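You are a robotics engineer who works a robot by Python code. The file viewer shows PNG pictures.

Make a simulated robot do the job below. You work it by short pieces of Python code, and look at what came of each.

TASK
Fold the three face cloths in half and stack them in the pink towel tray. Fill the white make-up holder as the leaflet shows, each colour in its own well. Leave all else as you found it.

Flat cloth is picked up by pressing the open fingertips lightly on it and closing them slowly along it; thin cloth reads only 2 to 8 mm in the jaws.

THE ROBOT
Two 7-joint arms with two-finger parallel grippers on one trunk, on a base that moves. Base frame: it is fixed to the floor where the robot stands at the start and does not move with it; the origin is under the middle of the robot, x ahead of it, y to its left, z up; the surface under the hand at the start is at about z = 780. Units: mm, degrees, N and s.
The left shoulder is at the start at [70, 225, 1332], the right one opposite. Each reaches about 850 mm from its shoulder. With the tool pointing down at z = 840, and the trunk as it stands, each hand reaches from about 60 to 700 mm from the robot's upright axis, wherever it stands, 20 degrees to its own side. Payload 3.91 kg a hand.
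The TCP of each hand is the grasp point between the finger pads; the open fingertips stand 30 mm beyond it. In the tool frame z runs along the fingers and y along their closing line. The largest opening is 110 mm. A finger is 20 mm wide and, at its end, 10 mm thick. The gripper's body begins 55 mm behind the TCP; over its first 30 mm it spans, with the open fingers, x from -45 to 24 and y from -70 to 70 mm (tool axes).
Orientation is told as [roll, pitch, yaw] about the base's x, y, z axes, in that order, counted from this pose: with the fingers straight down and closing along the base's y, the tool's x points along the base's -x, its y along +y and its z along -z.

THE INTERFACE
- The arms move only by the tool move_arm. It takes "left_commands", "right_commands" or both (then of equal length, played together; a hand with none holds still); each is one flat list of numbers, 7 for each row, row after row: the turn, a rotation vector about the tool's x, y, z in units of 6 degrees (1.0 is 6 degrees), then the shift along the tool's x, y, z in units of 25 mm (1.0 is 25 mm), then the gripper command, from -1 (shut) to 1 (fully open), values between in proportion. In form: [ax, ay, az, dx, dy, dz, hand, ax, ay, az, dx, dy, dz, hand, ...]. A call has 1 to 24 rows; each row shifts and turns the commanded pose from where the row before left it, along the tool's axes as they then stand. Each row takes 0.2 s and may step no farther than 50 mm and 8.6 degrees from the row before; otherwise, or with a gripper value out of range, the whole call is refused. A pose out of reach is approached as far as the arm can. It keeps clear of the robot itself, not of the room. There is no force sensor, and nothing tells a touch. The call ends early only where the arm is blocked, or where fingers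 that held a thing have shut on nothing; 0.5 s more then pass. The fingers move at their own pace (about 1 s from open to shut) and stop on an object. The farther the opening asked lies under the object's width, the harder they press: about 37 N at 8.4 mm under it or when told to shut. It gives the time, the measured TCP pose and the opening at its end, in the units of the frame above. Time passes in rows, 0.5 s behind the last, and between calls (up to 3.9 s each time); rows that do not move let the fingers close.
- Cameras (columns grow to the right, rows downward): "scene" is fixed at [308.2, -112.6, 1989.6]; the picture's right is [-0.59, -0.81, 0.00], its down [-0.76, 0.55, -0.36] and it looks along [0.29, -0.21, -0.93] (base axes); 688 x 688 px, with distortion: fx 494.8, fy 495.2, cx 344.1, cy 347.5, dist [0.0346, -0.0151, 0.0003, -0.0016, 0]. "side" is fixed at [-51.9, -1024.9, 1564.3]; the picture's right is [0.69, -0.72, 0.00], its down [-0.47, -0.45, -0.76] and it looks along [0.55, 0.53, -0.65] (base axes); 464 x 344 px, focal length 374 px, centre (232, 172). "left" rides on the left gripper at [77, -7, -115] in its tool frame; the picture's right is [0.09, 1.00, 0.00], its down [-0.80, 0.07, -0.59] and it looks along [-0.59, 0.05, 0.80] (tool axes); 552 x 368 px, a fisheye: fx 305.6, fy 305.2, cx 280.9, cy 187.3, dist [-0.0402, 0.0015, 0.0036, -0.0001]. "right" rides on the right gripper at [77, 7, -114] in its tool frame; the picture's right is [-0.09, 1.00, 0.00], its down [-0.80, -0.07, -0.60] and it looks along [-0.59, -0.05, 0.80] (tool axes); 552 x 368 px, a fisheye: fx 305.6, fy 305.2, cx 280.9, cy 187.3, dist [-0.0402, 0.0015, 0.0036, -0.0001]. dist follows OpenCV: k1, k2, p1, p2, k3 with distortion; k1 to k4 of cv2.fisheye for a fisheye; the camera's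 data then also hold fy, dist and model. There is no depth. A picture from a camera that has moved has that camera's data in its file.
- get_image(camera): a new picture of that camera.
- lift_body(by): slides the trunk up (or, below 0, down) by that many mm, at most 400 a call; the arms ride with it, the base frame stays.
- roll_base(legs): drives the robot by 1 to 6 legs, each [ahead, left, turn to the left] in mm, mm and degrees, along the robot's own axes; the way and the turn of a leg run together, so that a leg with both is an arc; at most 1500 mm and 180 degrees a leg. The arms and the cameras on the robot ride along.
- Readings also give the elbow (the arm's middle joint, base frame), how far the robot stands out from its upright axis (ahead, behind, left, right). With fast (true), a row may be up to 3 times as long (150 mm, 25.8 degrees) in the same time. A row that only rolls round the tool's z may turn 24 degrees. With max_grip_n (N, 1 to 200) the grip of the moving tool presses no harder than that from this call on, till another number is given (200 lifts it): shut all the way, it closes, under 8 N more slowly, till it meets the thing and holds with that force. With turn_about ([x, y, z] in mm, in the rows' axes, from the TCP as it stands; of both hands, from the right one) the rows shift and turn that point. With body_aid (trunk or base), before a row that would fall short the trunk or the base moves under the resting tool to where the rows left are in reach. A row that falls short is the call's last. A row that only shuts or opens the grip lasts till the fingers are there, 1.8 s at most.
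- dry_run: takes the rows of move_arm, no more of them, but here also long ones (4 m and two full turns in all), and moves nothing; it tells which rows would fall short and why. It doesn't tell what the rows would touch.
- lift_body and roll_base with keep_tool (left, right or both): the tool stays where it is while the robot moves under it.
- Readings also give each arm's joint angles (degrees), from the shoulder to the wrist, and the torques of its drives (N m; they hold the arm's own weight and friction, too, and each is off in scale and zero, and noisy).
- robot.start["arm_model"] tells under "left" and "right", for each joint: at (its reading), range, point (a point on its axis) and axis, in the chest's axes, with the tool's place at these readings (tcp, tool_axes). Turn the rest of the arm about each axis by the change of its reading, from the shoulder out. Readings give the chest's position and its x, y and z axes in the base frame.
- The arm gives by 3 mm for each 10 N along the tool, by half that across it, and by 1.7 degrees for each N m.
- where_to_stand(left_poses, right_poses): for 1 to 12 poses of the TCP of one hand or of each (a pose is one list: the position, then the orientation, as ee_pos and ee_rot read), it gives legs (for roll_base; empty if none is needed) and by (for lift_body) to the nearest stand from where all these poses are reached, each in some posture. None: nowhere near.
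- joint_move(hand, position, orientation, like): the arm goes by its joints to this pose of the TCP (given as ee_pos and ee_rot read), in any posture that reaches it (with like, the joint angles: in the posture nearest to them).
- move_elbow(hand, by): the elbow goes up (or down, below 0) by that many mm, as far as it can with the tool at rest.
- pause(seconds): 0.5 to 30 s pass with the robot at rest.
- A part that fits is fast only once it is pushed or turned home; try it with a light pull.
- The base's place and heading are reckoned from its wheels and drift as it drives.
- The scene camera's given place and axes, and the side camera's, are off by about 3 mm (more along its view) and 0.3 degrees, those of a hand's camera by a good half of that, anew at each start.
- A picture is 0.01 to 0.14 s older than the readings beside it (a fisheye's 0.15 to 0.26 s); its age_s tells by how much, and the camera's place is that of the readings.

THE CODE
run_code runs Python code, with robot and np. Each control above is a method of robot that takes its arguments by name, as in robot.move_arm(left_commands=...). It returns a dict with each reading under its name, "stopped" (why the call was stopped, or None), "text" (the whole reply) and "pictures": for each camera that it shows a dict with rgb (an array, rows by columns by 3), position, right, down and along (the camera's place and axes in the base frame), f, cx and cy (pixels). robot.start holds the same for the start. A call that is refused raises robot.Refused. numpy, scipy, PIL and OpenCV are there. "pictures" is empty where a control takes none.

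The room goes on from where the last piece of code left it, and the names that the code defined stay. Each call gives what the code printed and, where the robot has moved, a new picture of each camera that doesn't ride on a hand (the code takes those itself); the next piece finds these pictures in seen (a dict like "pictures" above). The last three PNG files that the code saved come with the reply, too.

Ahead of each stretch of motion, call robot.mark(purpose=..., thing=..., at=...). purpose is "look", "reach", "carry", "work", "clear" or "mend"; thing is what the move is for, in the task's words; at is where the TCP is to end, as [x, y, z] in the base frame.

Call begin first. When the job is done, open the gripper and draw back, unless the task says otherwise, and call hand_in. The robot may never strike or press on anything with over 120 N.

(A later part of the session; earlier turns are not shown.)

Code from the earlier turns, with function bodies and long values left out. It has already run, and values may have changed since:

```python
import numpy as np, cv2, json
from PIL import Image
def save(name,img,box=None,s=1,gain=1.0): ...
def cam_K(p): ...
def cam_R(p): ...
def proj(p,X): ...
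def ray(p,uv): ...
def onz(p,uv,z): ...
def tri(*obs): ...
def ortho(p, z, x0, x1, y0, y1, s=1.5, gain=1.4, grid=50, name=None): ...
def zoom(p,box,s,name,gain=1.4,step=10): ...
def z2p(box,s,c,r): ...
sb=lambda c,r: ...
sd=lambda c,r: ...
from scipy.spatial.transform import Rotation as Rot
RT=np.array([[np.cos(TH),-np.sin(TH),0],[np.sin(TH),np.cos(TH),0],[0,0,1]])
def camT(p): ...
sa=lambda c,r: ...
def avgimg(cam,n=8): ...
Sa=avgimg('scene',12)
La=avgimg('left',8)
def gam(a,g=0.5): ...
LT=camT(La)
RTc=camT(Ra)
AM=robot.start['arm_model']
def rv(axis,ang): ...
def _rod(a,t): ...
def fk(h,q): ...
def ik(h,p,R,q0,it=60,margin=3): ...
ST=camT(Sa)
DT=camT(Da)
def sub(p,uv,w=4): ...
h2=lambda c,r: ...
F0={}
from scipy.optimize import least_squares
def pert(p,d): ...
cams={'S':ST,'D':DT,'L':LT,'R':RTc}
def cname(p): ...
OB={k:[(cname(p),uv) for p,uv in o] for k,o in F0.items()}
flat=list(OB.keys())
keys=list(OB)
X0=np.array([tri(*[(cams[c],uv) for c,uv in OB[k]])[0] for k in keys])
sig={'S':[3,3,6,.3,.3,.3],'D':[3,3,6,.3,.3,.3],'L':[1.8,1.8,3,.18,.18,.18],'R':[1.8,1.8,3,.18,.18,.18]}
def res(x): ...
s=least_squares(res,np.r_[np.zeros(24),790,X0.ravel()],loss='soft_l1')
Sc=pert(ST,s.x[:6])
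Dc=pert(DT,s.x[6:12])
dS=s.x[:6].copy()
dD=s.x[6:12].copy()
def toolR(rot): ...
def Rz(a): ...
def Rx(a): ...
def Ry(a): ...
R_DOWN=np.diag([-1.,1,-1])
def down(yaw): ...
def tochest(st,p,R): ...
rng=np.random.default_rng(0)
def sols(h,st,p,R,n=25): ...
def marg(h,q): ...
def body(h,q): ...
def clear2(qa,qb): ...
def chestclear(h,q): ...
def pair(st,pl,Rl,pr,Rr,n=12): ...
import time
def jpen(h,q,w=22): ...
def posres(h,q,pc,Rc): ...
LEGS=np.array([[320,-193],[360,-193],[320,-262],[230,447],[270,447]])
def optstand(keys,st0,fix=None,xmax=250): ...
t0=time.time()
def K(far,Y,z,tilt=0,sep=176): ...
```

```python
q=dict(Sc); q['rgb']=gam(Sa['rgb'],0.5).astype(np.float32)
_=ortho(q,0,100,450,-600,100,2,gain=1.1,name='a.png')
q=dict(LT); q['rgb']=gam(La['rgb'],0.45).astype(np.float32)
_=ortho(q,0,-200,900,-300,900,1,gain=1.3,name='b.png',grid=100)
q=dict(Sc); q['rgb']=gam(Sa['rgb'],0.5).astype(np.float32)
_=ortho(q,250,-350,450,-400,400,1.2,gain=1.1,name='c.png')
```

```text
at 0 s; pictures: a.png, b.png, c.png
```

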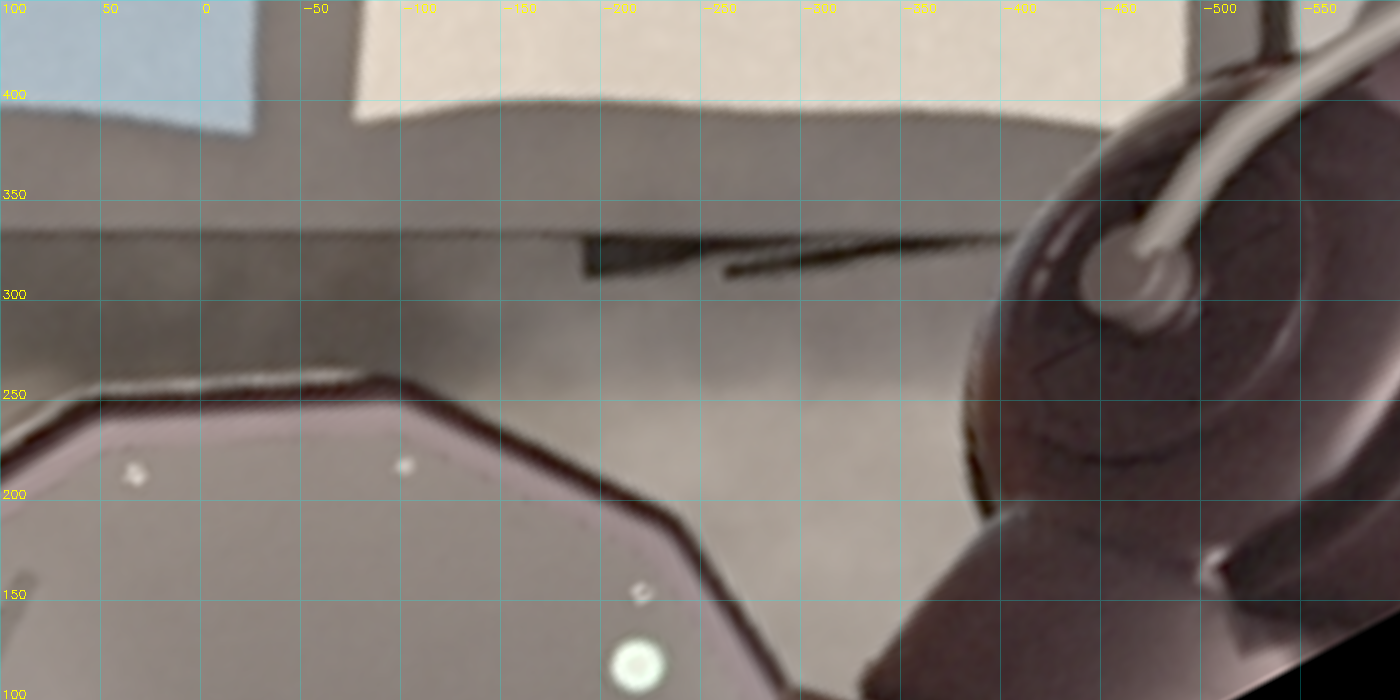

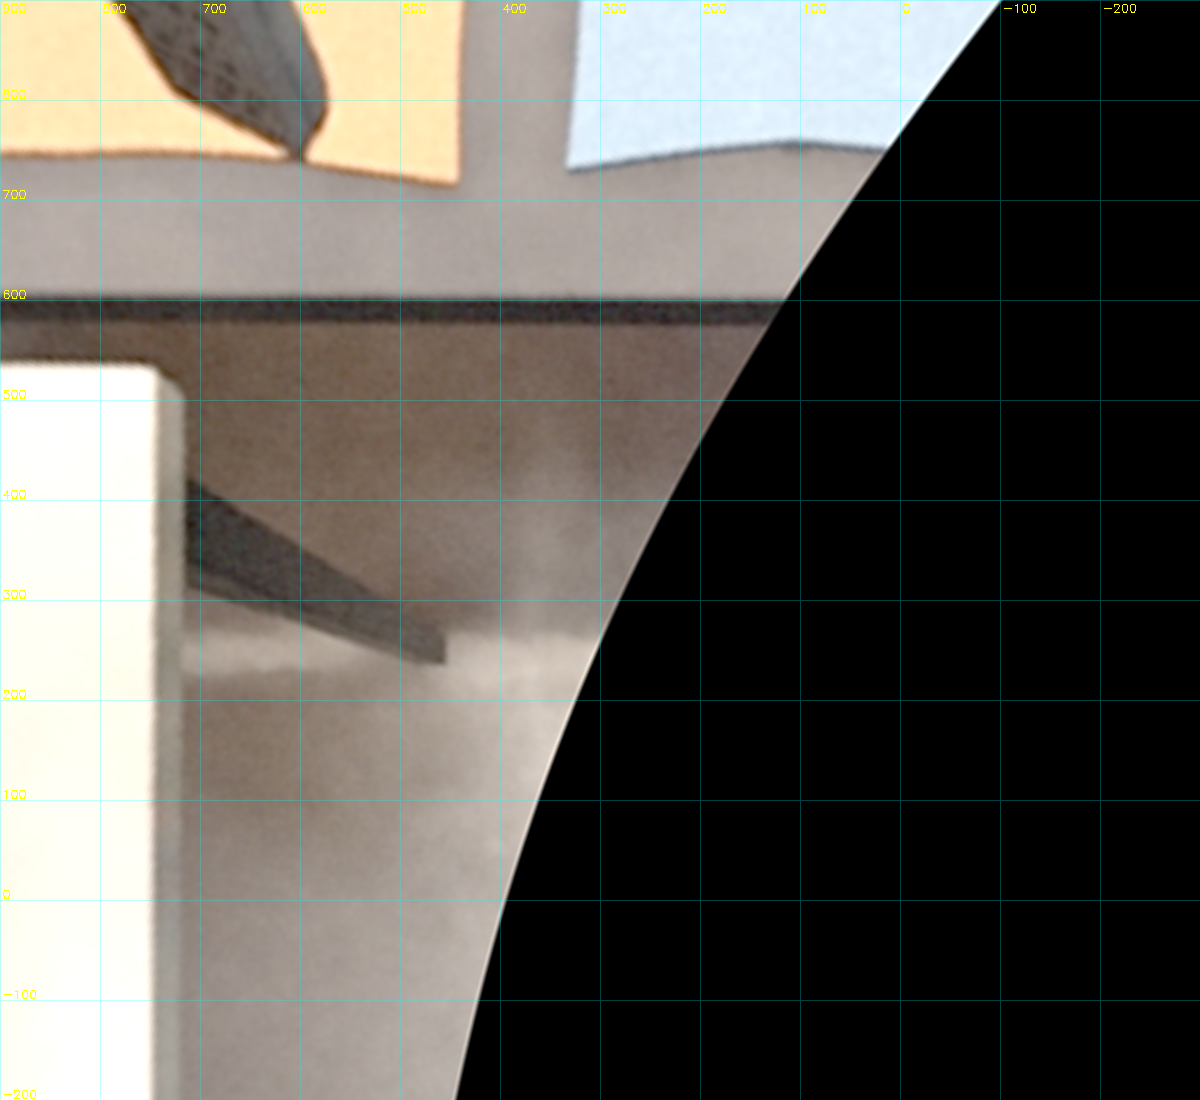

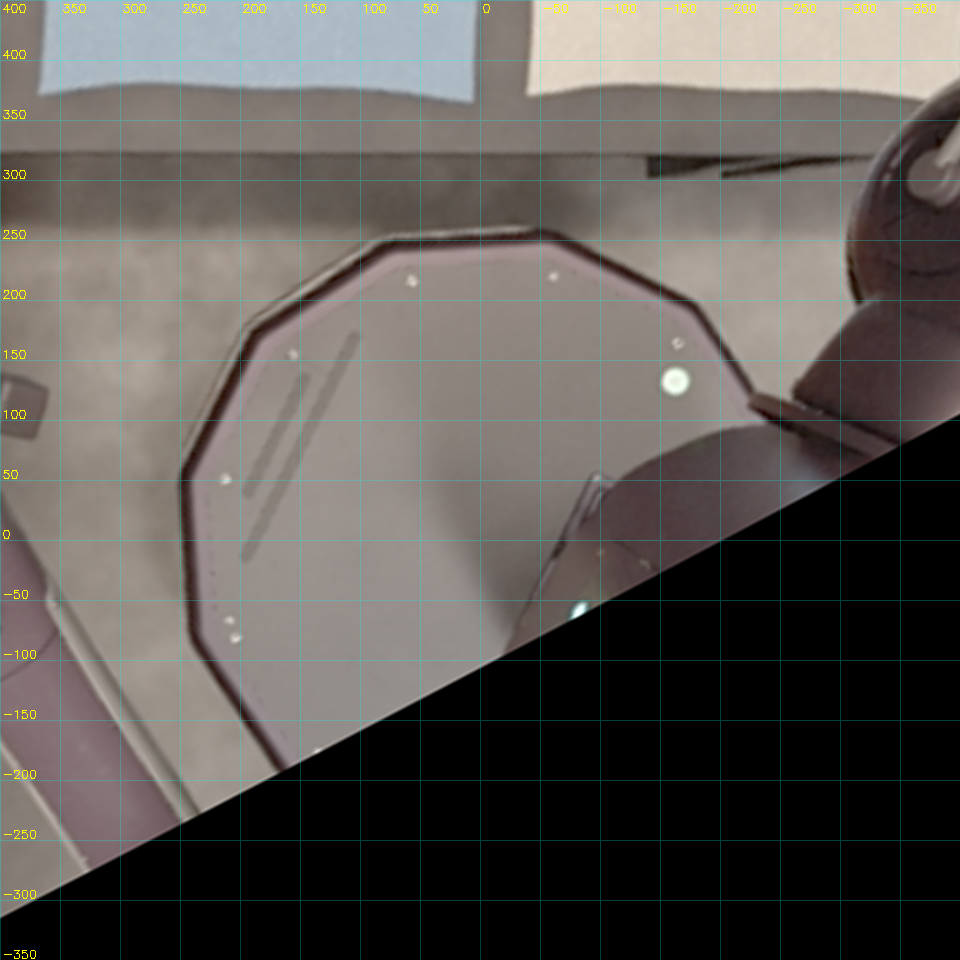

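```python
from scipy.spatial.transform import Slerp
STATE={'r':robot.start}; DR=np.zeros(4)  # drift: x,y,z,yaw (reckoned T -> world T)
def B2W(): return Rz(DR[3])@RT.T, DR[:3].copy()
def toW(p,R=None):
    A,t=B2W(); return (A@np.array(p,float)+t) if R is None else (A@np.array(p,float)+t, A@R)
def toB(p):
    A,t=B2W(); return A.T@(np.array(p,float)-t)
def pose(h):
    r=STATE['r']; return toW(r[h+'_ee_pos'],toolR(r[h+'_ee_rot']))
def stand():
    r=STATE['r']; x,y,a=r['robot x, y, heading']; p=toW([x,y,0]); return np.array([p[0],p[1],a+63.5+DR[3],r['chest position'][2]])
def yawof(R): return np.degrees(np.arctan2(-R[1,0],-R[0,0]))
def show(hs=('left','right')):
    r=STATE['r']
    for h in hs:
        p,R=pose(h); print(h,p.round(1),'yaw',round(yawof(R),1),'z-axis',R[:,2].round(3),'w',r[h+'_width'],'q',np.round(r[h+'_joint angles']).astype(int).tolist(),'tq',r[h+'_joint torques'],'elb',toW(r[h+'_elbow']).round())
    print('t',r['t'],'stand',stand().round(1),'stopped',r['stopped'])
GR={'left':110.,'right':110.}; CMD={}
def mark(purpose,thing,p): robot.mark(purpose=purpose,thing=thing,at=[float(v) for v in toB(p).round(1)])
def dense(start,wps,blend):
    P=[np.array(start[0],float)]+[np.array(w[0],float) for w in wps]; Rs=[start[1]]+[w[1] for w in wps]; G=[start[2]]+[w[2] for w in wps]
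    n=len(wps); u=np.linspace(0,n,n*200+1)
    pp=np.stack([np.interp(u,range(n+1),np.array(P)[:,i]) for i in range(3)],1)
    for k in range(1,n):
        a,b=blend[k-1]
        if a<=0: continue
        A=P[k]+(P[k-1]-P[k])*a; B=P[k]+(P[k+1]-P[k])*b
        m=(u>=k-a)&(u<=k+b); t=np.where(u[m]<k,0.5*(u[m]-(k-a))/a,0.5+0.5*(u[m]-k)/b)[:,None]
        pp[m]=(1-t)**2*A+2*t*(1-t)*P[k]+t**2*B
    return u,pp,Slerp(range(n+1),Rot.from_matrix(Rs))(u),np.interp(u,range(n+1),G)
def plan(left=None,right=None,v=45,w=8,br=40,acc=2.0,start=None,gv=22):
    H={h:x for h,x in(('left',left),('right',right)) if x}; n=len(next(iter(H.values()))); Dn={}; st={}
    for h,x in H.items():
        st[h]=(start or {}).get(h) or (*pose(h),GR[h])
    L=np.max([np.linalg.norm(np.diff([st[h][0]]+[np.array(q[0],float) for q in x],axis=0),axis=1) for h,x in H.items()],0)+1e-6
    brs=np.broadcast_to(br,(max(n-1,1),))
    blend=[(min(.5,brs[k]/L[k]),min(.5,brs[k]/L[k+1])) for k in range(n-1)]
    vs=np.broadcast_to(v,(n,))
    for h,x in H.items(): Dn[h]=dense(st[h],x,blend)
    u=next(iter(Dn.values()))[0]; vv=vs[np.minimum(n-1,u[:-1].astype(int))]
    ds=np.max([np.max([np.linalg.norm(np.diff(d[1],axis=0),axis=1)/vv,np.degrees((d[2][:-1].inv()*d[2][1:]).magnitude())/w,np.abs(np.diff(d[3]))/gv],0) for d in Dn.values()],0)+1e-9
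    s=np.r_[0,np.cumsum(ds)]; Tt=s[-1]
    a=min(acc,Tt); N=max(1,int(np.ceil(Tt+a))); t=np.arange(1,N+1)/N*(Tt+a)
    sk=np.where(t<a,t*t/2/a,np.where(t<Tt,t-a/2,Tt-(Tt+a-t)**2/2/a)); uk=np.interp(sk,s,u); uk[-1]=n
    out={}
    for h,d in Dn.items():
        pk=np.stack([np.interp(uk,u,d[1][:,i]) for i in range(3)],1); Rk=Slerp(u,d[2])(uk).as_matrix(); gk=np.interp(uk,u,d[3])
        p,R,g=st[h]; rows=[]; gend=[q[2] for q in H[h]]
        for i in range(N):
            gt=gend[min(n-1,int(np.ceil(uk[i]-1e-9))-1)]
            if abs(gk[i]-gt)<4: g=gt
            elif abs(gk[i]-g)>=4: g=gk[i]
            rows.append(np.r_[np.degrees(Rot.from_matrix(R.T@Rk[i]).as_rotvec())/6,R.T@(pk[i]-p)/25,np.clip(g/55-1,-1,1)]); p,R=pk[i],Rk[i]
        out[h]=dict(rows=np.array(rows),P=pk,R=Rk,end=(p,R,g))
    return out
def _args(pl,i,j): return {h+'_commands':[round(float(x),5) for x in d['rows'][i:j].ravel()] for h,d in pl.items()}
def dry(pl):
    N=len(next(iter(pl.values()))['rows'])
    if N>24:
        k=int(np.ceil(N/24)); q={}
        for h,d in pl.items():
            p,R=pose(h); rows=[]
            for i in list(range(N-1,-1,-k))[::-1]:
                rows.append(np.r_[np.degrees(Rot.from_matrix(R.T@d['R'][i]).as_rotvec())/6,R.T@(d['P'][i]-p)/25,d['rows'][i,6]]); p,R=d['P'][i],d['R'][i]
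            q[h]={'rows':np.array(rows)}
        pl=q
    r=robot.dry_run(**_args(pl,0,24)); print('dry',N,'rows:',r['text']); return r
def run(pl,quiet=False,**kw):
    N=len(next(iter(pl.values()))['rows']); k=int(np.ceil(N/24)); b=np.linspace(0,N,k+1).round().astype(int)
    for i,j in zip(b[:-1],b[1:]):
        r=robot.move_arm(**_args(pl,i,j),**kw); STATE['r']=r
        for h,d in pl.items(): GR[h]=(d['rows'][j-1,6]+1)*55; CMD[h]=(d['P'][j-1],d['R'][j-1],GR[h])
        err={h:(pose(h)[0]-CMD[h][0]).round(1) for h in pl}
        if r['stopped'] or max(np.abs(e).max() for e in err.values())>8:
            print('STOP',r['text']); show(pl.keys()); raise RuntimeError('stopped')
    if not quiet: print('rows',N,'err',err); show(pl.keys())
    return r
def leg_to(st,cur=None):
    c=stand() if cur is None else cur; d=Rz(-c[2])@np.r_[np.array(st[:2])-c[:2],0]; a=np.radians(st[2]-c[2])
    if abs(a)>1e-6:
        M=np.array([[np.sin(a),-(1-np.cos(a))],[1-np.cos(a),np.sin(a)]])/a; v=np.linalg.solve(M,d[:2])
    else: v=d[:2]
    return [round(float(v[0]),1),round(float(v[1]),1),round(float(np.degrees(a)),1)]
HC={'left':np.zeros(6),'right':np.zeros(6)}
def camW(p):
    A,t=B2W(); q=dict(p); q['position']=A@np.array(p['position'])+t
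    for k in('right','down','along'): q[k]=A@np.array(p[k])
    return q
def snap(c,n=4):
    p=avgimg(c,n)
    if c=='scene': return pert(camT(p),dS)
    if c=='side': return pert(camT(p),dD)
    q=pert(camW(p),HC[c]); q['raw']={k:p[k] for k in p if k!='rgb'}; q['tool']=pose(c); q['w']=STATE['r'][c+'_width']; q['hand']=c; q['DR']=DR.copy(); return q
# cloth outlines
def outline(cam,seed,z=786.5):
    a=ortho(cam,z,280,620,-260,640,2,gain=1,grid=0).astype(float)
    r,c=int((620-seed[0])*2),int((640-seed[1])*2); col=a[r-20:r+20,c-20:c+20].mean((0,1)); bg=np.array([62,55,50.])
    t=((a-bg)@(col-bg))/np.sum((col-bg)**2); m=(t>0.5).astype(np.uint8); n,lab=cv2.connectedComponents(m); m=lab==lab[r,c]
    rr,cc=np.nonzero(m); X=620-rr/2;Y=640-cc/2
    print('centroid',X.mean().round(1),Y.mean().round(1),'area side',np.sqrt(m.sum()/4).round(1))
    for dy in(-110,-88,-44,0,44,88,110):
        k=np.abs(Y-Y.mean()-dy)<1; k2=np.abs(X-X.mean()-dy)<1; print('  ',dy,'X',X[k].min(),X[k].max(),(X[k].min()+X[k].max())/2,'| Y',Y[k2].min(),Y[k2].max(),(Y[k2].min()+Y[k2].max())/2)
for sd_ in((457,475),(455,195),(455,-60)): outline(Sc,sd_)
def KP(c,ang,z,sep=176):
    d=Rz(ang)@[sep/2,0,0]
    return {'left':(np.r_[c,z]+d,down(180+ang)),'right':(np.r_[c,z]-d,down(ang))}
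_=optstand([KP((457,473),90,816),KP((457,473),90,1000)],(190,110,50,1320))
print(leg_to((190,110,50)))
```

```text
centroid 459.3 472.2 area side 249.3
   -110 X 327.5 578.5 453.0 | Y 354.5 602.0 478.25
   -88 X 331.0 579.5 455.25 | Y 353.5 600.0 476.75
   -44 X 335.5 584.5 460.0 | Y 348.5 599.0 473.75
   0 X 335.0 588.5 461.75 | Y 343.5 597.0 470.25
   44 X 337.5 586.5 462.0 | Y 344.0 593.0 468.5
   88 X 338.0 583.5 460.75 | Y 346.5 592.0 469.25
   110 X 335.5 583.5 459.5 | Y 347.0 594.0 470.5
centroid 458.8 192.1 area side 249.5
   -110 X 327.5 578.5 453.0 | Y 74.5 321.5 198.0
   -88 X 331.0 578.5 454.75 | Y 73.5 320.0 196.75
   -44 X 335.0 583.5 459.25 | Y 68.5 319.0 193.75
   0 X 334.5 588.5 461.5 | Y 63.5 317.5 190.5
   44 X 337.0 586.0 461.5 | Y 64.0 313.0 188.5
   88 X 337.5 583.0 460.25 | Y 66.5 312.5 189.5
   110 X 334.5 583.0 458.75 | Y 67.0 314.0 190.5
centroid 458.2 -88.3 area side 249.6
   -110 X 335.5 577.0 456.25 | Y -207.0 41.0 -83.0
   -88 X 329.5 577.5 453.5 | Y -208.0 39.5 -84.25
   -44 X 334.0 582.5 458.25 | Y -213.0 39.0 -87.0
   0 X 333.5 587.0 460.25 | Y -218.0 37.0 -90.5
   44 X 336.5 585.0 460.75 | Y -217.5 33.0 -92.25
   88 X 336.5 582.5 459.5 | Y -214.5 32.0 -91.25
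   110 X 333.0 582.5 457.75 | Y -215.0 34.0 -90.5
cost 0.1 stand [ 239.  132.   51. 1419.]
    {'left': ([21, 6, -29, 55, -39, -66, -79], 50, np.float64(0.0)), 'right': ([3, 8, -42, 77, -27, -73, 29], 49, np.float64(0.0))} 80
    {'left': ([88, 21, -118, 87, -62, 0, 15], 150, np.float64(0.0)), 'right': ([88, 11, -119, 106, -62, -10, 144], 94, np.float64(0.0))} 70
[193.5, -99.5, -13.8]
at 0 s; pictures: none, as the robot has not moved
```

```python
def remap(st,p,R):
    c=stand(); pc,Rc=tochest(st,p,R); return Rz(c[2])@pc+[c[0],c[1],c[3]], Rz(c[2])@Rc
def dryseq(seq,verbose=True):
    cur={h:pose(h) for h in('left','right')}; rows={}
    for st,kk in seq:
        for h in kk:
            p,R=remap(st,*kk[h][:2]) if st is not None else kk[h][:2]; p0,R0_=cur[h]
            rows.setdefault(h,[]).append(np.r_[np.degrees(Rot.from_matrix(R0_.T@R).as_rotvec())/6,R0_.T@(p-p0)/25,-0.5]); cur[h]=(np.array(p,float),R)
    try:
        r=robot.dry_run(**{h+'_commands':[float(x) for x in np.ravel(v)] for h,v in rows.items()})
    except robot.Refused as e: print('refused',e); return
    if verbose: print(r['text'])
    return r
A=(190,110,50,1332)
for Bst in[(245,125,-31,1332),(245,125,-31,1280)]:
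    r=dryseq([(A,KP((458,472),90,900)),(A,KP((458,472),90,816)),(A,KP((458,472),90,990)),(Bst,KP((757,-150),0,990)),(Bst,KP((757,-150),0,935)),(Bst,KP((757,-100),0,870)),(Bst,KP((757,-45),0,825)),(Bst,KP((757,-45),0,900))])
print({k:v for k,v in r.items() if k!='text'})
```

```text
left hand would fall short: row 1, 3, 4 (row 1: the arm would meet the robot's body; short by 141.0 mm and 139.0 degrees; another posture of the arm reaches the last pose; with body_aid the robot looks for a place from which the rows are in reach)
right hand would fall short: row 1 (row 1: the arm would meet the other arm; short by 46.0 mm and 3.0 degrees; the last pose is in reach with the trunk moved by -250.0 mm; with body_aid the robot looks for a place from which the rows are in reach)
left hand would fall short: row 1, 3, 4 (row 1: the arm would meet the robot's body; short by 141.0 mm and 139.0 degrees; another posture of the arm reaches the last pose; with body_aid the robot looks for a place from which the rows are in reach)
right hand would fall short: row 1 (row 1: the arm would meet the other arm; short by 46.0 mm and 3.0 degrees; the last pose is in reach with the trunk moved by -200.0 mm; with body_aid the robot looks for a place from which the rows are in reach)
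{'stopped': None, 'left hand would fall short': "row 1, 3, 4 (row 1: the arm would meet the robot's body; short by 141.0 mm and 139.0 degrees; another posture of the arm reaches the last pose; with body_aid the robot looks for a place from which the rows are in reach)", 'right hand would fall short': 'row 1 (row 1: the arm would meet the other arm; short by 46.0 mm and 3.0 degrees; the last pose is in reach with the trunk moved by -200.0 mm; with body_aid the robot looks for a place from which the rows are in reach)', 'pictures': {}}
at 0 s; pictures: scene, side
```

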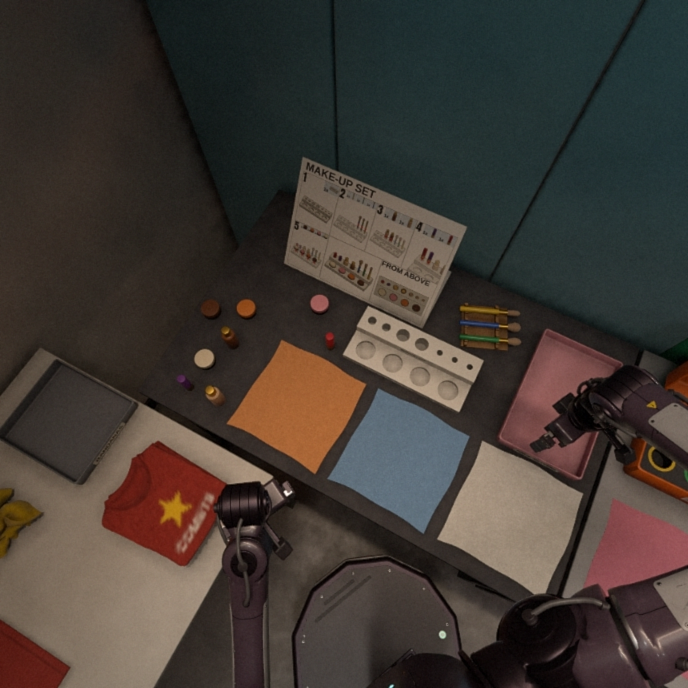

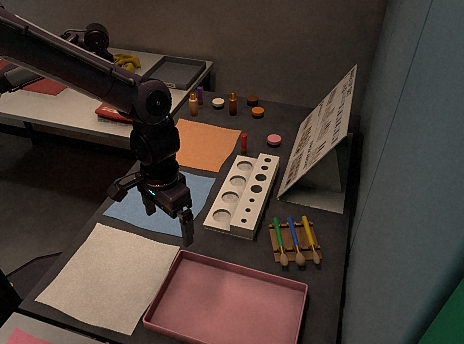

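```python
def only(k,h): return {h:k[h]}
print('left only'); 
k0=KP((458,472),90,900)
for yaw in (50,20,-20,-60,-90):
    print(yaw,end=' '); dryseq([(A,{'left':(k0['left'][0],down(yaw)),'right':remap(A,(400,0,950),down(90)) if False else ((500,100,950),down(90))})])
print('--- with via')
via={'left':((430,640,940),down(0)),'right':((520,200,950),down(80))}
for zc in (1332,1400):
  A=(190,110,50,zc)
  for Bst in[(245,125,-31,1400),(245,125,-31,1332),(245,125,-31,1280)]:
    print(A,Bst)
    r=dryseq([(A,via),(A,KP((458,472),90,900)),(A,KP((458,472),90,816)),(A,KP((458,472),90,990)),(Bst,KP((757,-150),0,990)),(Bst,KP((757,-150),0,935)),(Bst,KP((757,-100),0,870)),(Bst,KP((757,-45),0,825)),(Bst,KP((757,-45),0,900))])
```

```text
left only
50 right hand would fall short: row 1 (row 1: joint 3, 4 at its end (1 is at the shoulder); short by 61.0 mm and 7.0 degrees; the last pose is in reach with the trunk moved by 50.0 mm; with body_aid the robot looks for a place from which the rows are in reach)
20 left hand would fall short: row 1 (row 1: the arm would meet the robot's body; short by 140.0 mm and 29.0 degrees; another posture of the arm reaches the last pose; with body_aid the robot looks for a place from which the rows are in reach)
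right hand would fall short: row 1 (row 1: joint 3, 4 at its end (1 is at the shoulder); short by 61.0 mm and 7.0 degrees; the last pose is in reach with the trunk moved by 50.0 mm; with body_aid the robot looks for a place from which the rows are in reach)
-20 left hand would fall short: row 1 (row 1: the arm would meet the robot's body; short by 141.0 mm and 69.0 degrees; another posture of the arm reaches the last pose; with body_aid the robot looks for a place from which the rows are in reach)
right hand would fall short: row 1 (row 1: joint 3, 4 at its end (1 is at the shoulder); short by 62.0 mm and 7.0 degrees; the last pose is in reach with the trunk moved by 50.0 mm; with body_aid the robot looks for a place from which the rows are in reach)
-60 left hand would fall short: row 1 (row 1: the arm would meet the robot's body; short by 141.0 mm and 109.0 degrees; another posture of the arm reaches the last pose; with body_aid the robot looks for a place from which the rows are in reach)
right hand would fall short: row 1 (row 1: joint 3, 4 at its end (1 is at the shoulder); short by 61.0 mm and 7.0 degrees; the last pose is in reach with the trunk moved by 50.0 mm; with body_aid the robot looks for a place from which the rows are in reach)
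-90 left hand would fall short: row 1 (row 1: the arm would meet the robot's body; short by 141.0 mm and 139.0 degrees; another posture of the arm reaches the last pose; with body_aid the robot looks for a place from which the rows are in reach)
right hand would fall short: row 1 (row 1: joint 3, 4 at its end (1 is at the shoulder); short by 60.0 mm and 7.0 degrees; the last pose is in reach with the trunk moved by 50.0 mm; with body_aid the robot looks for a place from which the rows are in reach)
--- with via
(190, 110, 50, 1332) (245, 125, -31, 1400)
left hand would fall short: row 1, 2, 4, 6, 7 (row 1: the arm would meet the robot's body; short by 208.0 mm and 49.0 degrees; another posture of the arm reaches the last pose; with body_aid the robot looks for a place from which the rows are in reach)
right hand would fall short: row 2, 8 (row 2: the arm would meet the other arm; short by 52.0 mm and 3.0 degrees; the last pose is in reach with the trunk moved by -350.0 mm; with body_aid the robot looks for a place from which the rows are in reach)
(190, 110, 50, 1332) (245, 125, -31, 1332)
left hand would fall short: row 1, 2, 4 (row 1: the arm would meet the robot's body; short by 208.0 mm and 49.0 degrees; another posture of the arm reaches the last pose; with body_aid the robot looks for a place from which the rows are in reach)
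right hand would fall short: row 2 (row 2: the arm would meet the other arm; short by 52.0 mm and 3.0 degrees; the last pose is in reach with the trunk moved by -250.0 mm; with body_aid the robot looks for a place from which the rows are in reach)
(190, 110, 50, 1332) (245, 125, -31, 1280)
left hand would fall short: row 1, 2, 4 (row 1: the arm would meet the robot's body; short by 208.0 mm and 49.0 degrees; another posture of the arm reaches the last pose; with body_aid the robot looks for a place from which the rows are in reach)
right hand would fall short: row 2 (row 2: the arm would meet the other arm; short by 52.0 mm and 3.0 degrees; the last pose is in reach with the trunk moved by -200.0 mm; with body_aid the robot looks for a place from which the rows are in reach)
(190, 110, 50, 1400) (245, 125, -31, 1400)
left hand would fall short: row 1, 2, 4, 6, 7 (row 1: the arm would meet the robot's body; short by 228.0 mm and 49.0 degrees; another posture of the arm reaches the last pose; with body_aid the robot looks for a place from which the rows are in reach)
right hand would fall short: row 8 (row 8: the arm would meet the robot's body; short by 6.0 mm and 0.0 degrees; the last pose is in reach with the trunk moved by -350.0 mm; with body_aid the robot looks for a place from which the rows are in reach)
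(190, 110, 50, 1400) (245, 125, -31, 1332)
left hand would fall short: row 1, 2, 4, 5 (row 1: the arm would meet the robot's body; short by 228.0 mm and 49.0 degrees; another posture of the arm reaches the last pose; with body_aid the robot looks for a place from which the rows are in reach)
(190, 110, 50, 1400) (245, 125, -31, 1280)
left hand would fall short: row 1, 2, 4, 5 (row 1: the arm would meet the robot's body; short by 228.0 mm and 49.0 degrees; another posture of the arm reaches the last pose; with body_aid the robot looks for a place from which the rows are in reach)
at 0 s; pictures: scene, side
```

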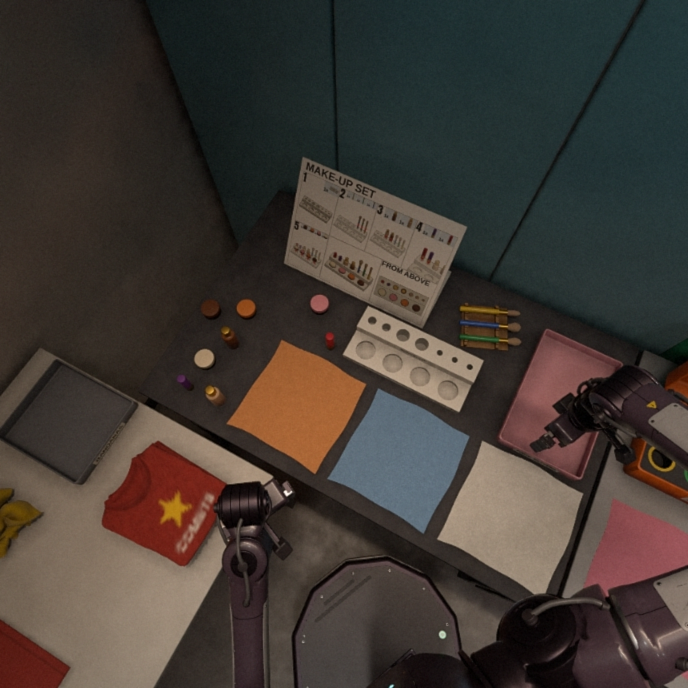

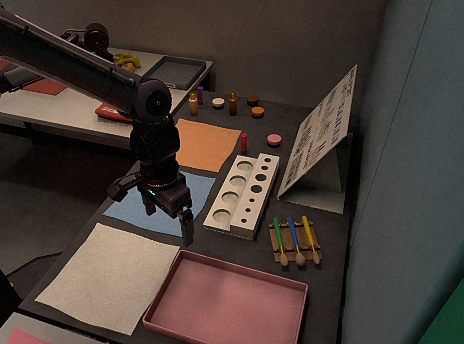

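```python
A=(190,110,50,1332)
mark('reach','orange face cloth',remap(stand(),*pose('left'))[0]*0+[458,560,816])
r=robot.roll_base(legs=[leg_to(A)]); STATE['r']=r; print(r['text']); show()
def chestpose(p,R):
    r=STATE['r']; Aa,t=B2W(); C=np.array(r['chest axes']).T; return C.T@(toB(p)-np.array(r['chest position'])), C.T@Aa.T@R
def fromchest(p):
    r=STATE['r']; return toW(np.array(r['chest axes']).T@p+np.array(r['chest position']))
def jpath(h,q1):
    q0=np.array(STATE['r'][h+'_joint angles'])
    for t in np.linspace(0,1,6):
        p,R,pts,_=fk(h,q0+(q1-q0)*t); print('  ',fromchest(p).round(),'tip',fromchest(p+30*R[:,2]).round(),'elbow',fromchest(pts[3]).round())
qL,ok=ik('left',*chestpose((458,560,920),down(-90)),[80,30,-110,80,-60,-10,15]); print(qL.round(),ok); jpath('left',qL)
qR,ok=ik('right',*chestpose((457,384,920),down(90)),[75,25,-110,100,-60,-20,140]); print(qR.round(),ok); jpath('right',qR)
```

```text
t: 2.4
left_ee_pos: [609.2, -238.3, 972.0]
left_ee_rot: [0.1, 0.1, -13.9]
left_width: 110.1
left_joint angles: [13.1, -7.1, -32.3, 97.1, 3.0, -111.8, 30.2]
left_joint torques: [9.87, -7.5, 0.83, 8.46, -0.01, -0.07, 0.05]
left_elbow: [372.0, 13.0, 1048.0]
right_ee_pos: [261.1, -736.0, 1004.0]
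right_ee_rot: [0.3, 0.1, -13.8]
right_width: 110.1
right_joint angles: [27.9, 120.0, -69.1, 109.5, -46.9, 13.6, 90.5]
right_joint torques: [2.95, 12.53, 5.83, -2.52, 0.04, -0.09, -0.01]
right_elbow: [75.0, -605.0, 1454.0]
trunk travel left (down, up): [-827.0, 113.0]
robot x, y, heading: [182.6, -120.2, -13.9]
stands out: [500.0, 260.0, 280.0, 650.0]
chest position: [183.1, -126.8, 1332.2]
chest axes: [[0.9708, -0.2397, -0.0028], [0.2397, 0.9708, 0.0029], [0.002, -0.0035, 1.0]]
left [485.1 438.9 972. ] yaw 49.6 z-axis [-0.002 -0.    -1.   ] w 110.1 q [13, -7, -32, 97, 3, -112, 30] tq [9.87, -7.5, 0.83, 8.46, -0.01, -0.07, 0.05] elb [ 154.  339. 1048.]
right [ 775.2  -94.7 1004. ] yaw 49.7 z-axis [-0.005  0.002 -1.   ] w 110.1 q [28, 120, -69, 110, -47, 14, 90] tq [2.95, 12.53, 5.83, -2.52, 0.04, -0.09, -0.01] elb [ 575. -203. 1454.]
t 2.4 stand [ 189.   109.8   49.6 1332.2] stopped None
[  83.   18. -109.   74.  -68.   -1.    7.] True
   [482. 439. 973.] tip [482. 439. 943.] elbow [ 155.  339. 1048.]
   [ 592.  440. 1017.] tip [603. 450. 991.] elbow [ 180.  403. 1072.]
   [ 653.  403. 1024.] tip [ 672.  411. 1002.] elbow [ 198.  461. 1112.]
   [645. 392. 976.] tip [665. 394. 954.] elbow [ 208.  510. 1165.]
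   [573. 452. 921.] tip [585. 452. 893.] elbow [ 207.  549. 1226.]
   [458. 560. 920.] tip [458. 560. 890.] elbow [ 193.  575. 1292.]
[  81.   16. -109.   99.  -70.  -11.  131.] True
   [ 772.  -95. 1006.] tip [772. -95. 976.] elbow [ 576. -203. 1454.]
   [715.  17. 919.] tip [710.  20. 889.] elbow [ 626. -190. 1358.]
   [646. 141. 878.] tip [637. 145. 850.] elbow [ 668. -127. 1282.]
   [572. 249. 876.] tip [561. 251. 847.] elbow [ 691.  -27. 1243.]
   [505. 329. 894.] tip [498. 329. 865.] elbow [ 686.   87. 1245.]
   [457. 384. 920.] tip [457. 384. 890.] elbow [ 645.  192. 1282.]
at 2 s; pictures: scene, side
```

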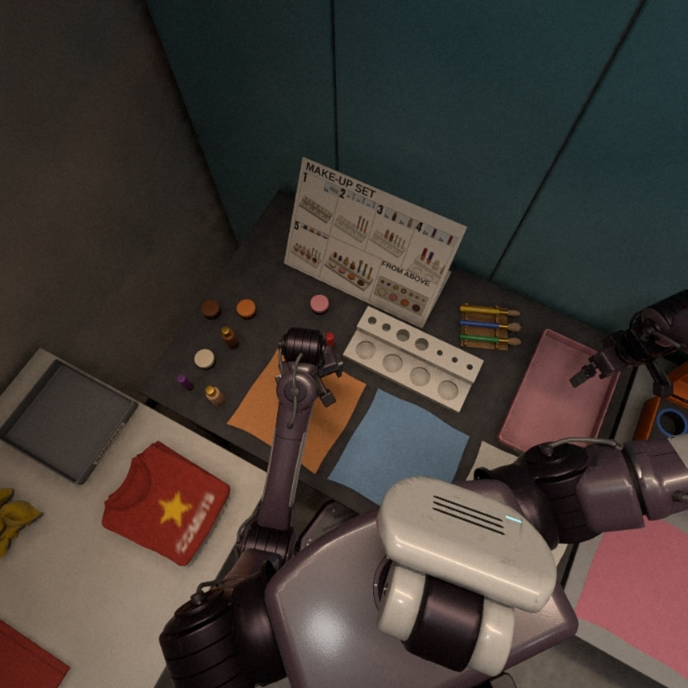

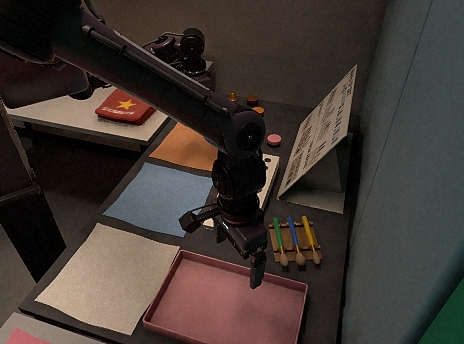

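```python
L1=snap('left',6);R1=snap('right',6)
def jmove(h,p,R,like):
    Aa,t=B2W(); Rb=Aa.T@R; e=Rot.from_matrix(Rb@R_DOWN.T).as_euler('xyz',degrees=True)
    r=robot.joint_move(hand=h,position=[float(x) for x in toB(p)],orientation=[float(x) for x in e],like=[float(x) for x in like]); STATE['r']=r; CMD[h]=(np.array(p,float),R,GR[h]); show([h]); return r
qL,ok=ik('left',*chestpose((458,560,960),down(-90)),[85,25,-112,80,-62,0,12]); print(qL.round(),ok); jpath('left',qL)
mark('reach','orange face cloth',(458,560,816))
jmove('left',(458,560,960),down(-90),qL)
A=stand()
for Bst in[(245,125,-31,1332),(225,120,-31,1332),(245,125,-27,1332)]:
    print(Bst)
    r=dryseq([(A,{'left':((458,560,940),down(-90)),'right':((620,180,980),down(70))}),(A,KP((458,472),90,900)),(A,KP((458,472),90,816)),(A,KP((458,472),90,1020)),(Bst,KP((757,-150),0,1000)),(Bst,KP((757,-150),0,935)),(Bst,KP((757,-100),0,870)),(Bst,KP((757,-45),0,825)),(Bst,KP((757,-45),0,900))])
L2=snap('left',6)
save('a.png',L1['rgb'],None,2,1.3);save('b.png',R1['rgb'],None,2,1.3);save('c.png',L2['rgb'],None,2,1.3)
```

```text
[  90.   19. -111.   79.  -69.    4.   11.] True
   [482. 439. 973.] tip [482. 439. 943.] elbow [ 155.  339. 1048.]
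   [ 599.  441. 1032.] tip [ 611.  451. 1007.] elbow [ 183.  408. 1075.]
   [ 662.  397. 1051.] tip [ 683.  405. 1031.] elbow [ 203.  469. 1121.]
   [ 652.  383. 1007.] tip [673. 385. 985.] elbow [ 212.  520. 1182.]
   [577. 448. 954.] tip [589. 448. 926.] elbow [ 208.  557. 1251.]
   [458. 560. 960.] tip [458. 560. 930.] elbow [ 190.  579. 1324.]
left [458.1 560.3 959.9] yaw -89.9 z-axis [ 0.002 -0.002 -1.   ] w 110.1 q [89, 20, -109, 80, -70, 2, 10] tq [17.66, -2.19, 7.94, -0.75, -0.09, 0.09, 0.08] elb [ 184.  581. 1320.]
t 6.3 stand [ 189.   109.7   49.6 1332.4] stopped None
(245, 125, -31, 1332)
left hand would fall short: row 6 (row 6: joint 3 at its end (1 is at the shoulder); short by 44.0 mm and 0.0 degrees; another posture of the arm reaches the last pose; with body_aid the robot looks for a place from which the rows are in reach)
(225, 120, -31, 1332)
left hand would fall short: row 5, 6, 7 (row 5: joint 3 at its end (1 is at the shoulder); short by 10.0 mm and 1.0 degrees; another posture of the arm reaches the last pose; with body_aid the robot looks for a place from which the rows are in reach)
(245, 125, -27, 1332)
left hand would fall short: row 5, 6, 7, 8 (row 5: joint 3 at its end (1 is at the shoulder); short by 15.0 mm and 1.0 degrees; another posture of the arm reaches the last pose; with body_aid the robot looks for a place from which the rows are in reach)
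at 6 s; pictures: scene, side, a.png, b.png, c.png
```

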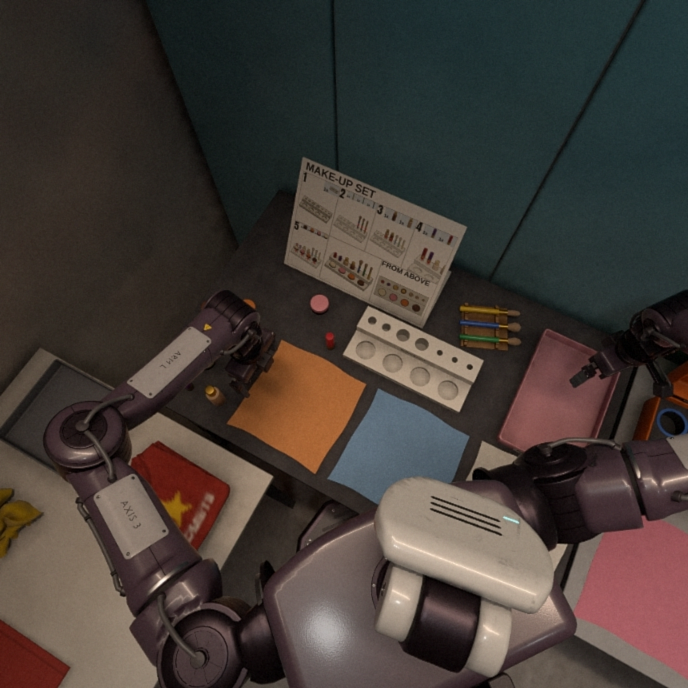

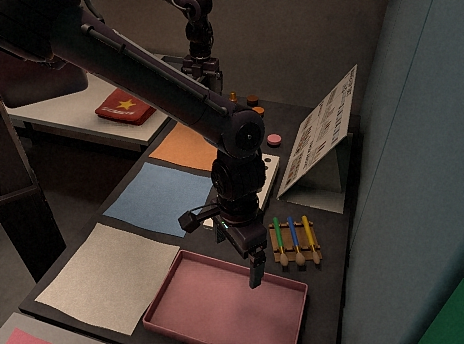

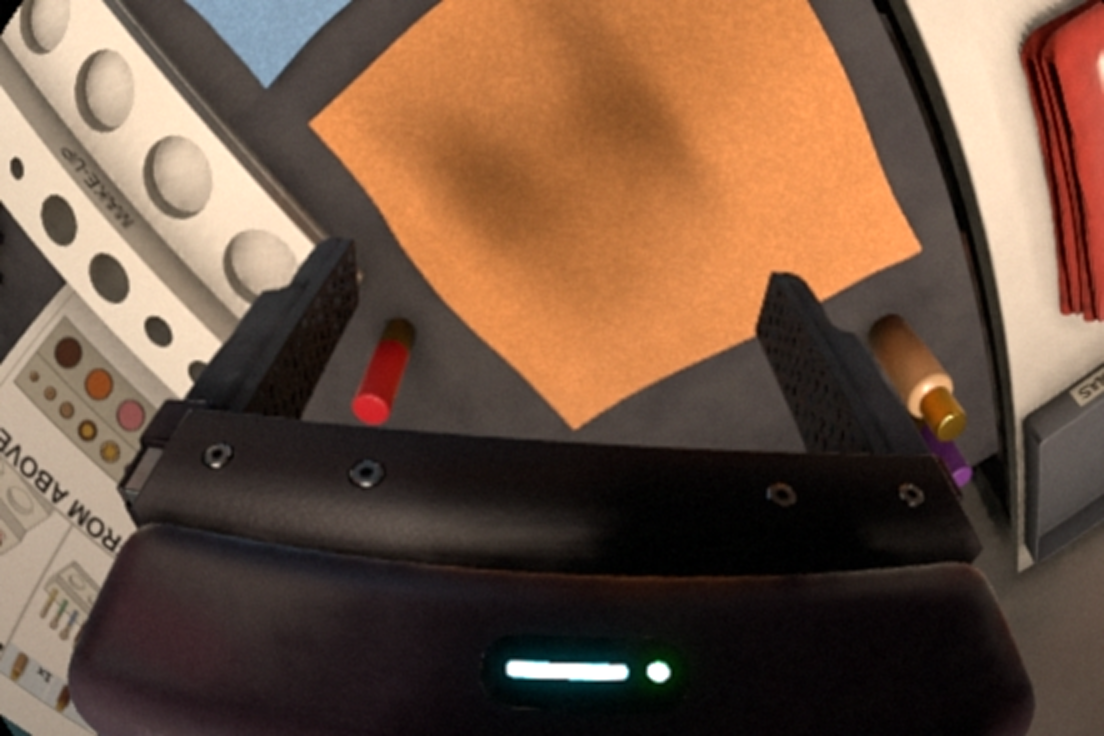

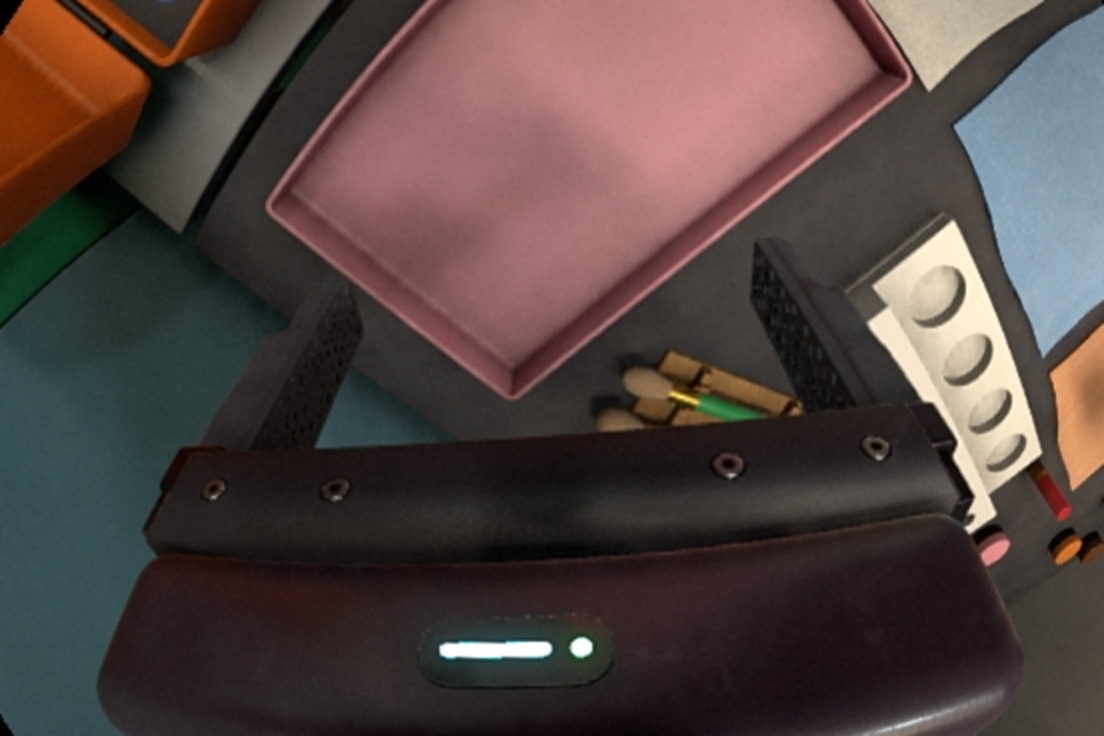

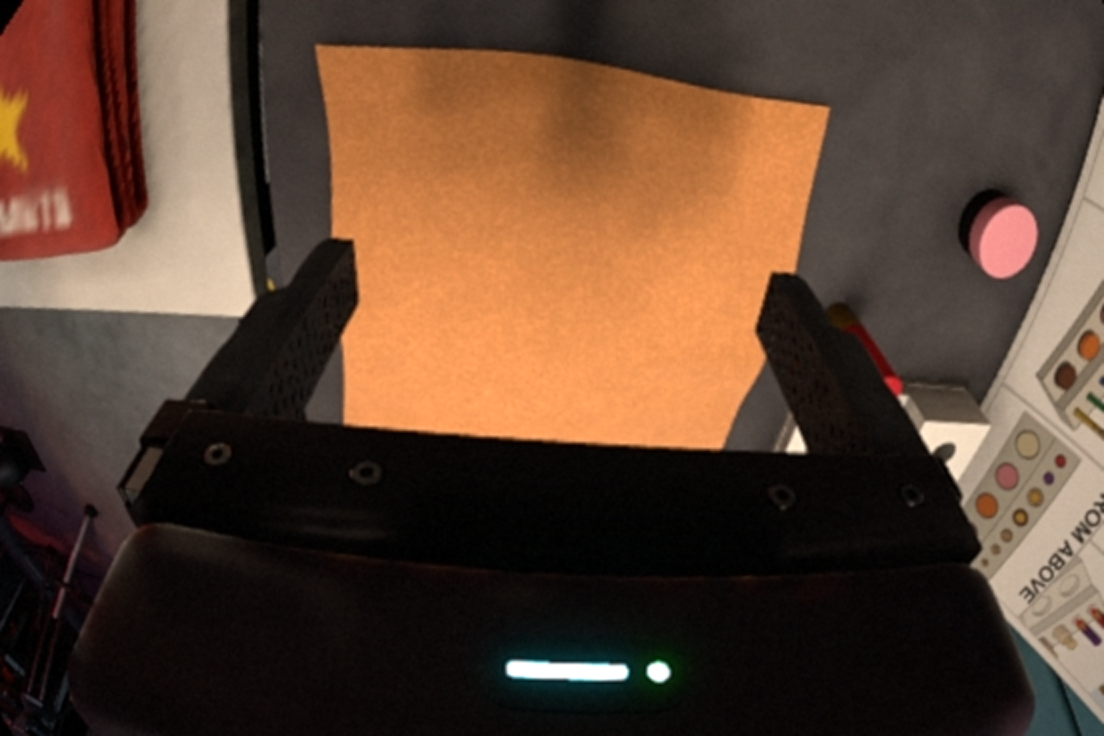

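```python
pl=plan(left=[((458.5,560,940),down(-90),90),((458.5,560,910),down(-90),60),((458.5,560,858),down(-90),50)],
        right=[((590,200,975),down(75),90),((462,376,925),down(90),60),((456.5,384,858),down(90),50)],br=80)
r=dry(pl)
if 'short' not in r['text'] or 'none' in r['text'].lower():
    mark('reach','orange face cloth',(457,384,816)); run(pl)
    L3=snap('left',6);R3=snap('right',6)
    save('a.png',L3['rgb'],None,2,1.3);save('b.png',R3['rgb'],None,2,1.3)
```

```text
dry 16 rows: every row is in reach
rows 16 err {'left': array([-0.7,  0.6,  0. ]), 'right': array([-1.3, -0.2,  0.1])}
left [457.8 560.6 858. ] yaw -89.9 z-axis [-0.002 -0.003 -1.   ] w 49.5 q [78, 15, -114, 67, -61, -1, 5] tq [17.36, -2.45, 7.01, -0.04, -0.07, -0.06, 0.16] elb [ 206.  562. 1264.]
right [455.2 383.8 858.1] yaw 89.8 z-axis [-0.002 -0.005 -1.   ] w 50.1 q [74, 14, -112, 91, -65, -16, 126] tq [15.14, -0.97, 7.56, 1.16, -0.12, -0.08, -0.01] elb [ 632.  194. 1246.]
t 10.7 stand [ 189.   109.7   49.6 1332.4] stopped None
at 11 s; pictures: scene, side, a.png, b.png
```

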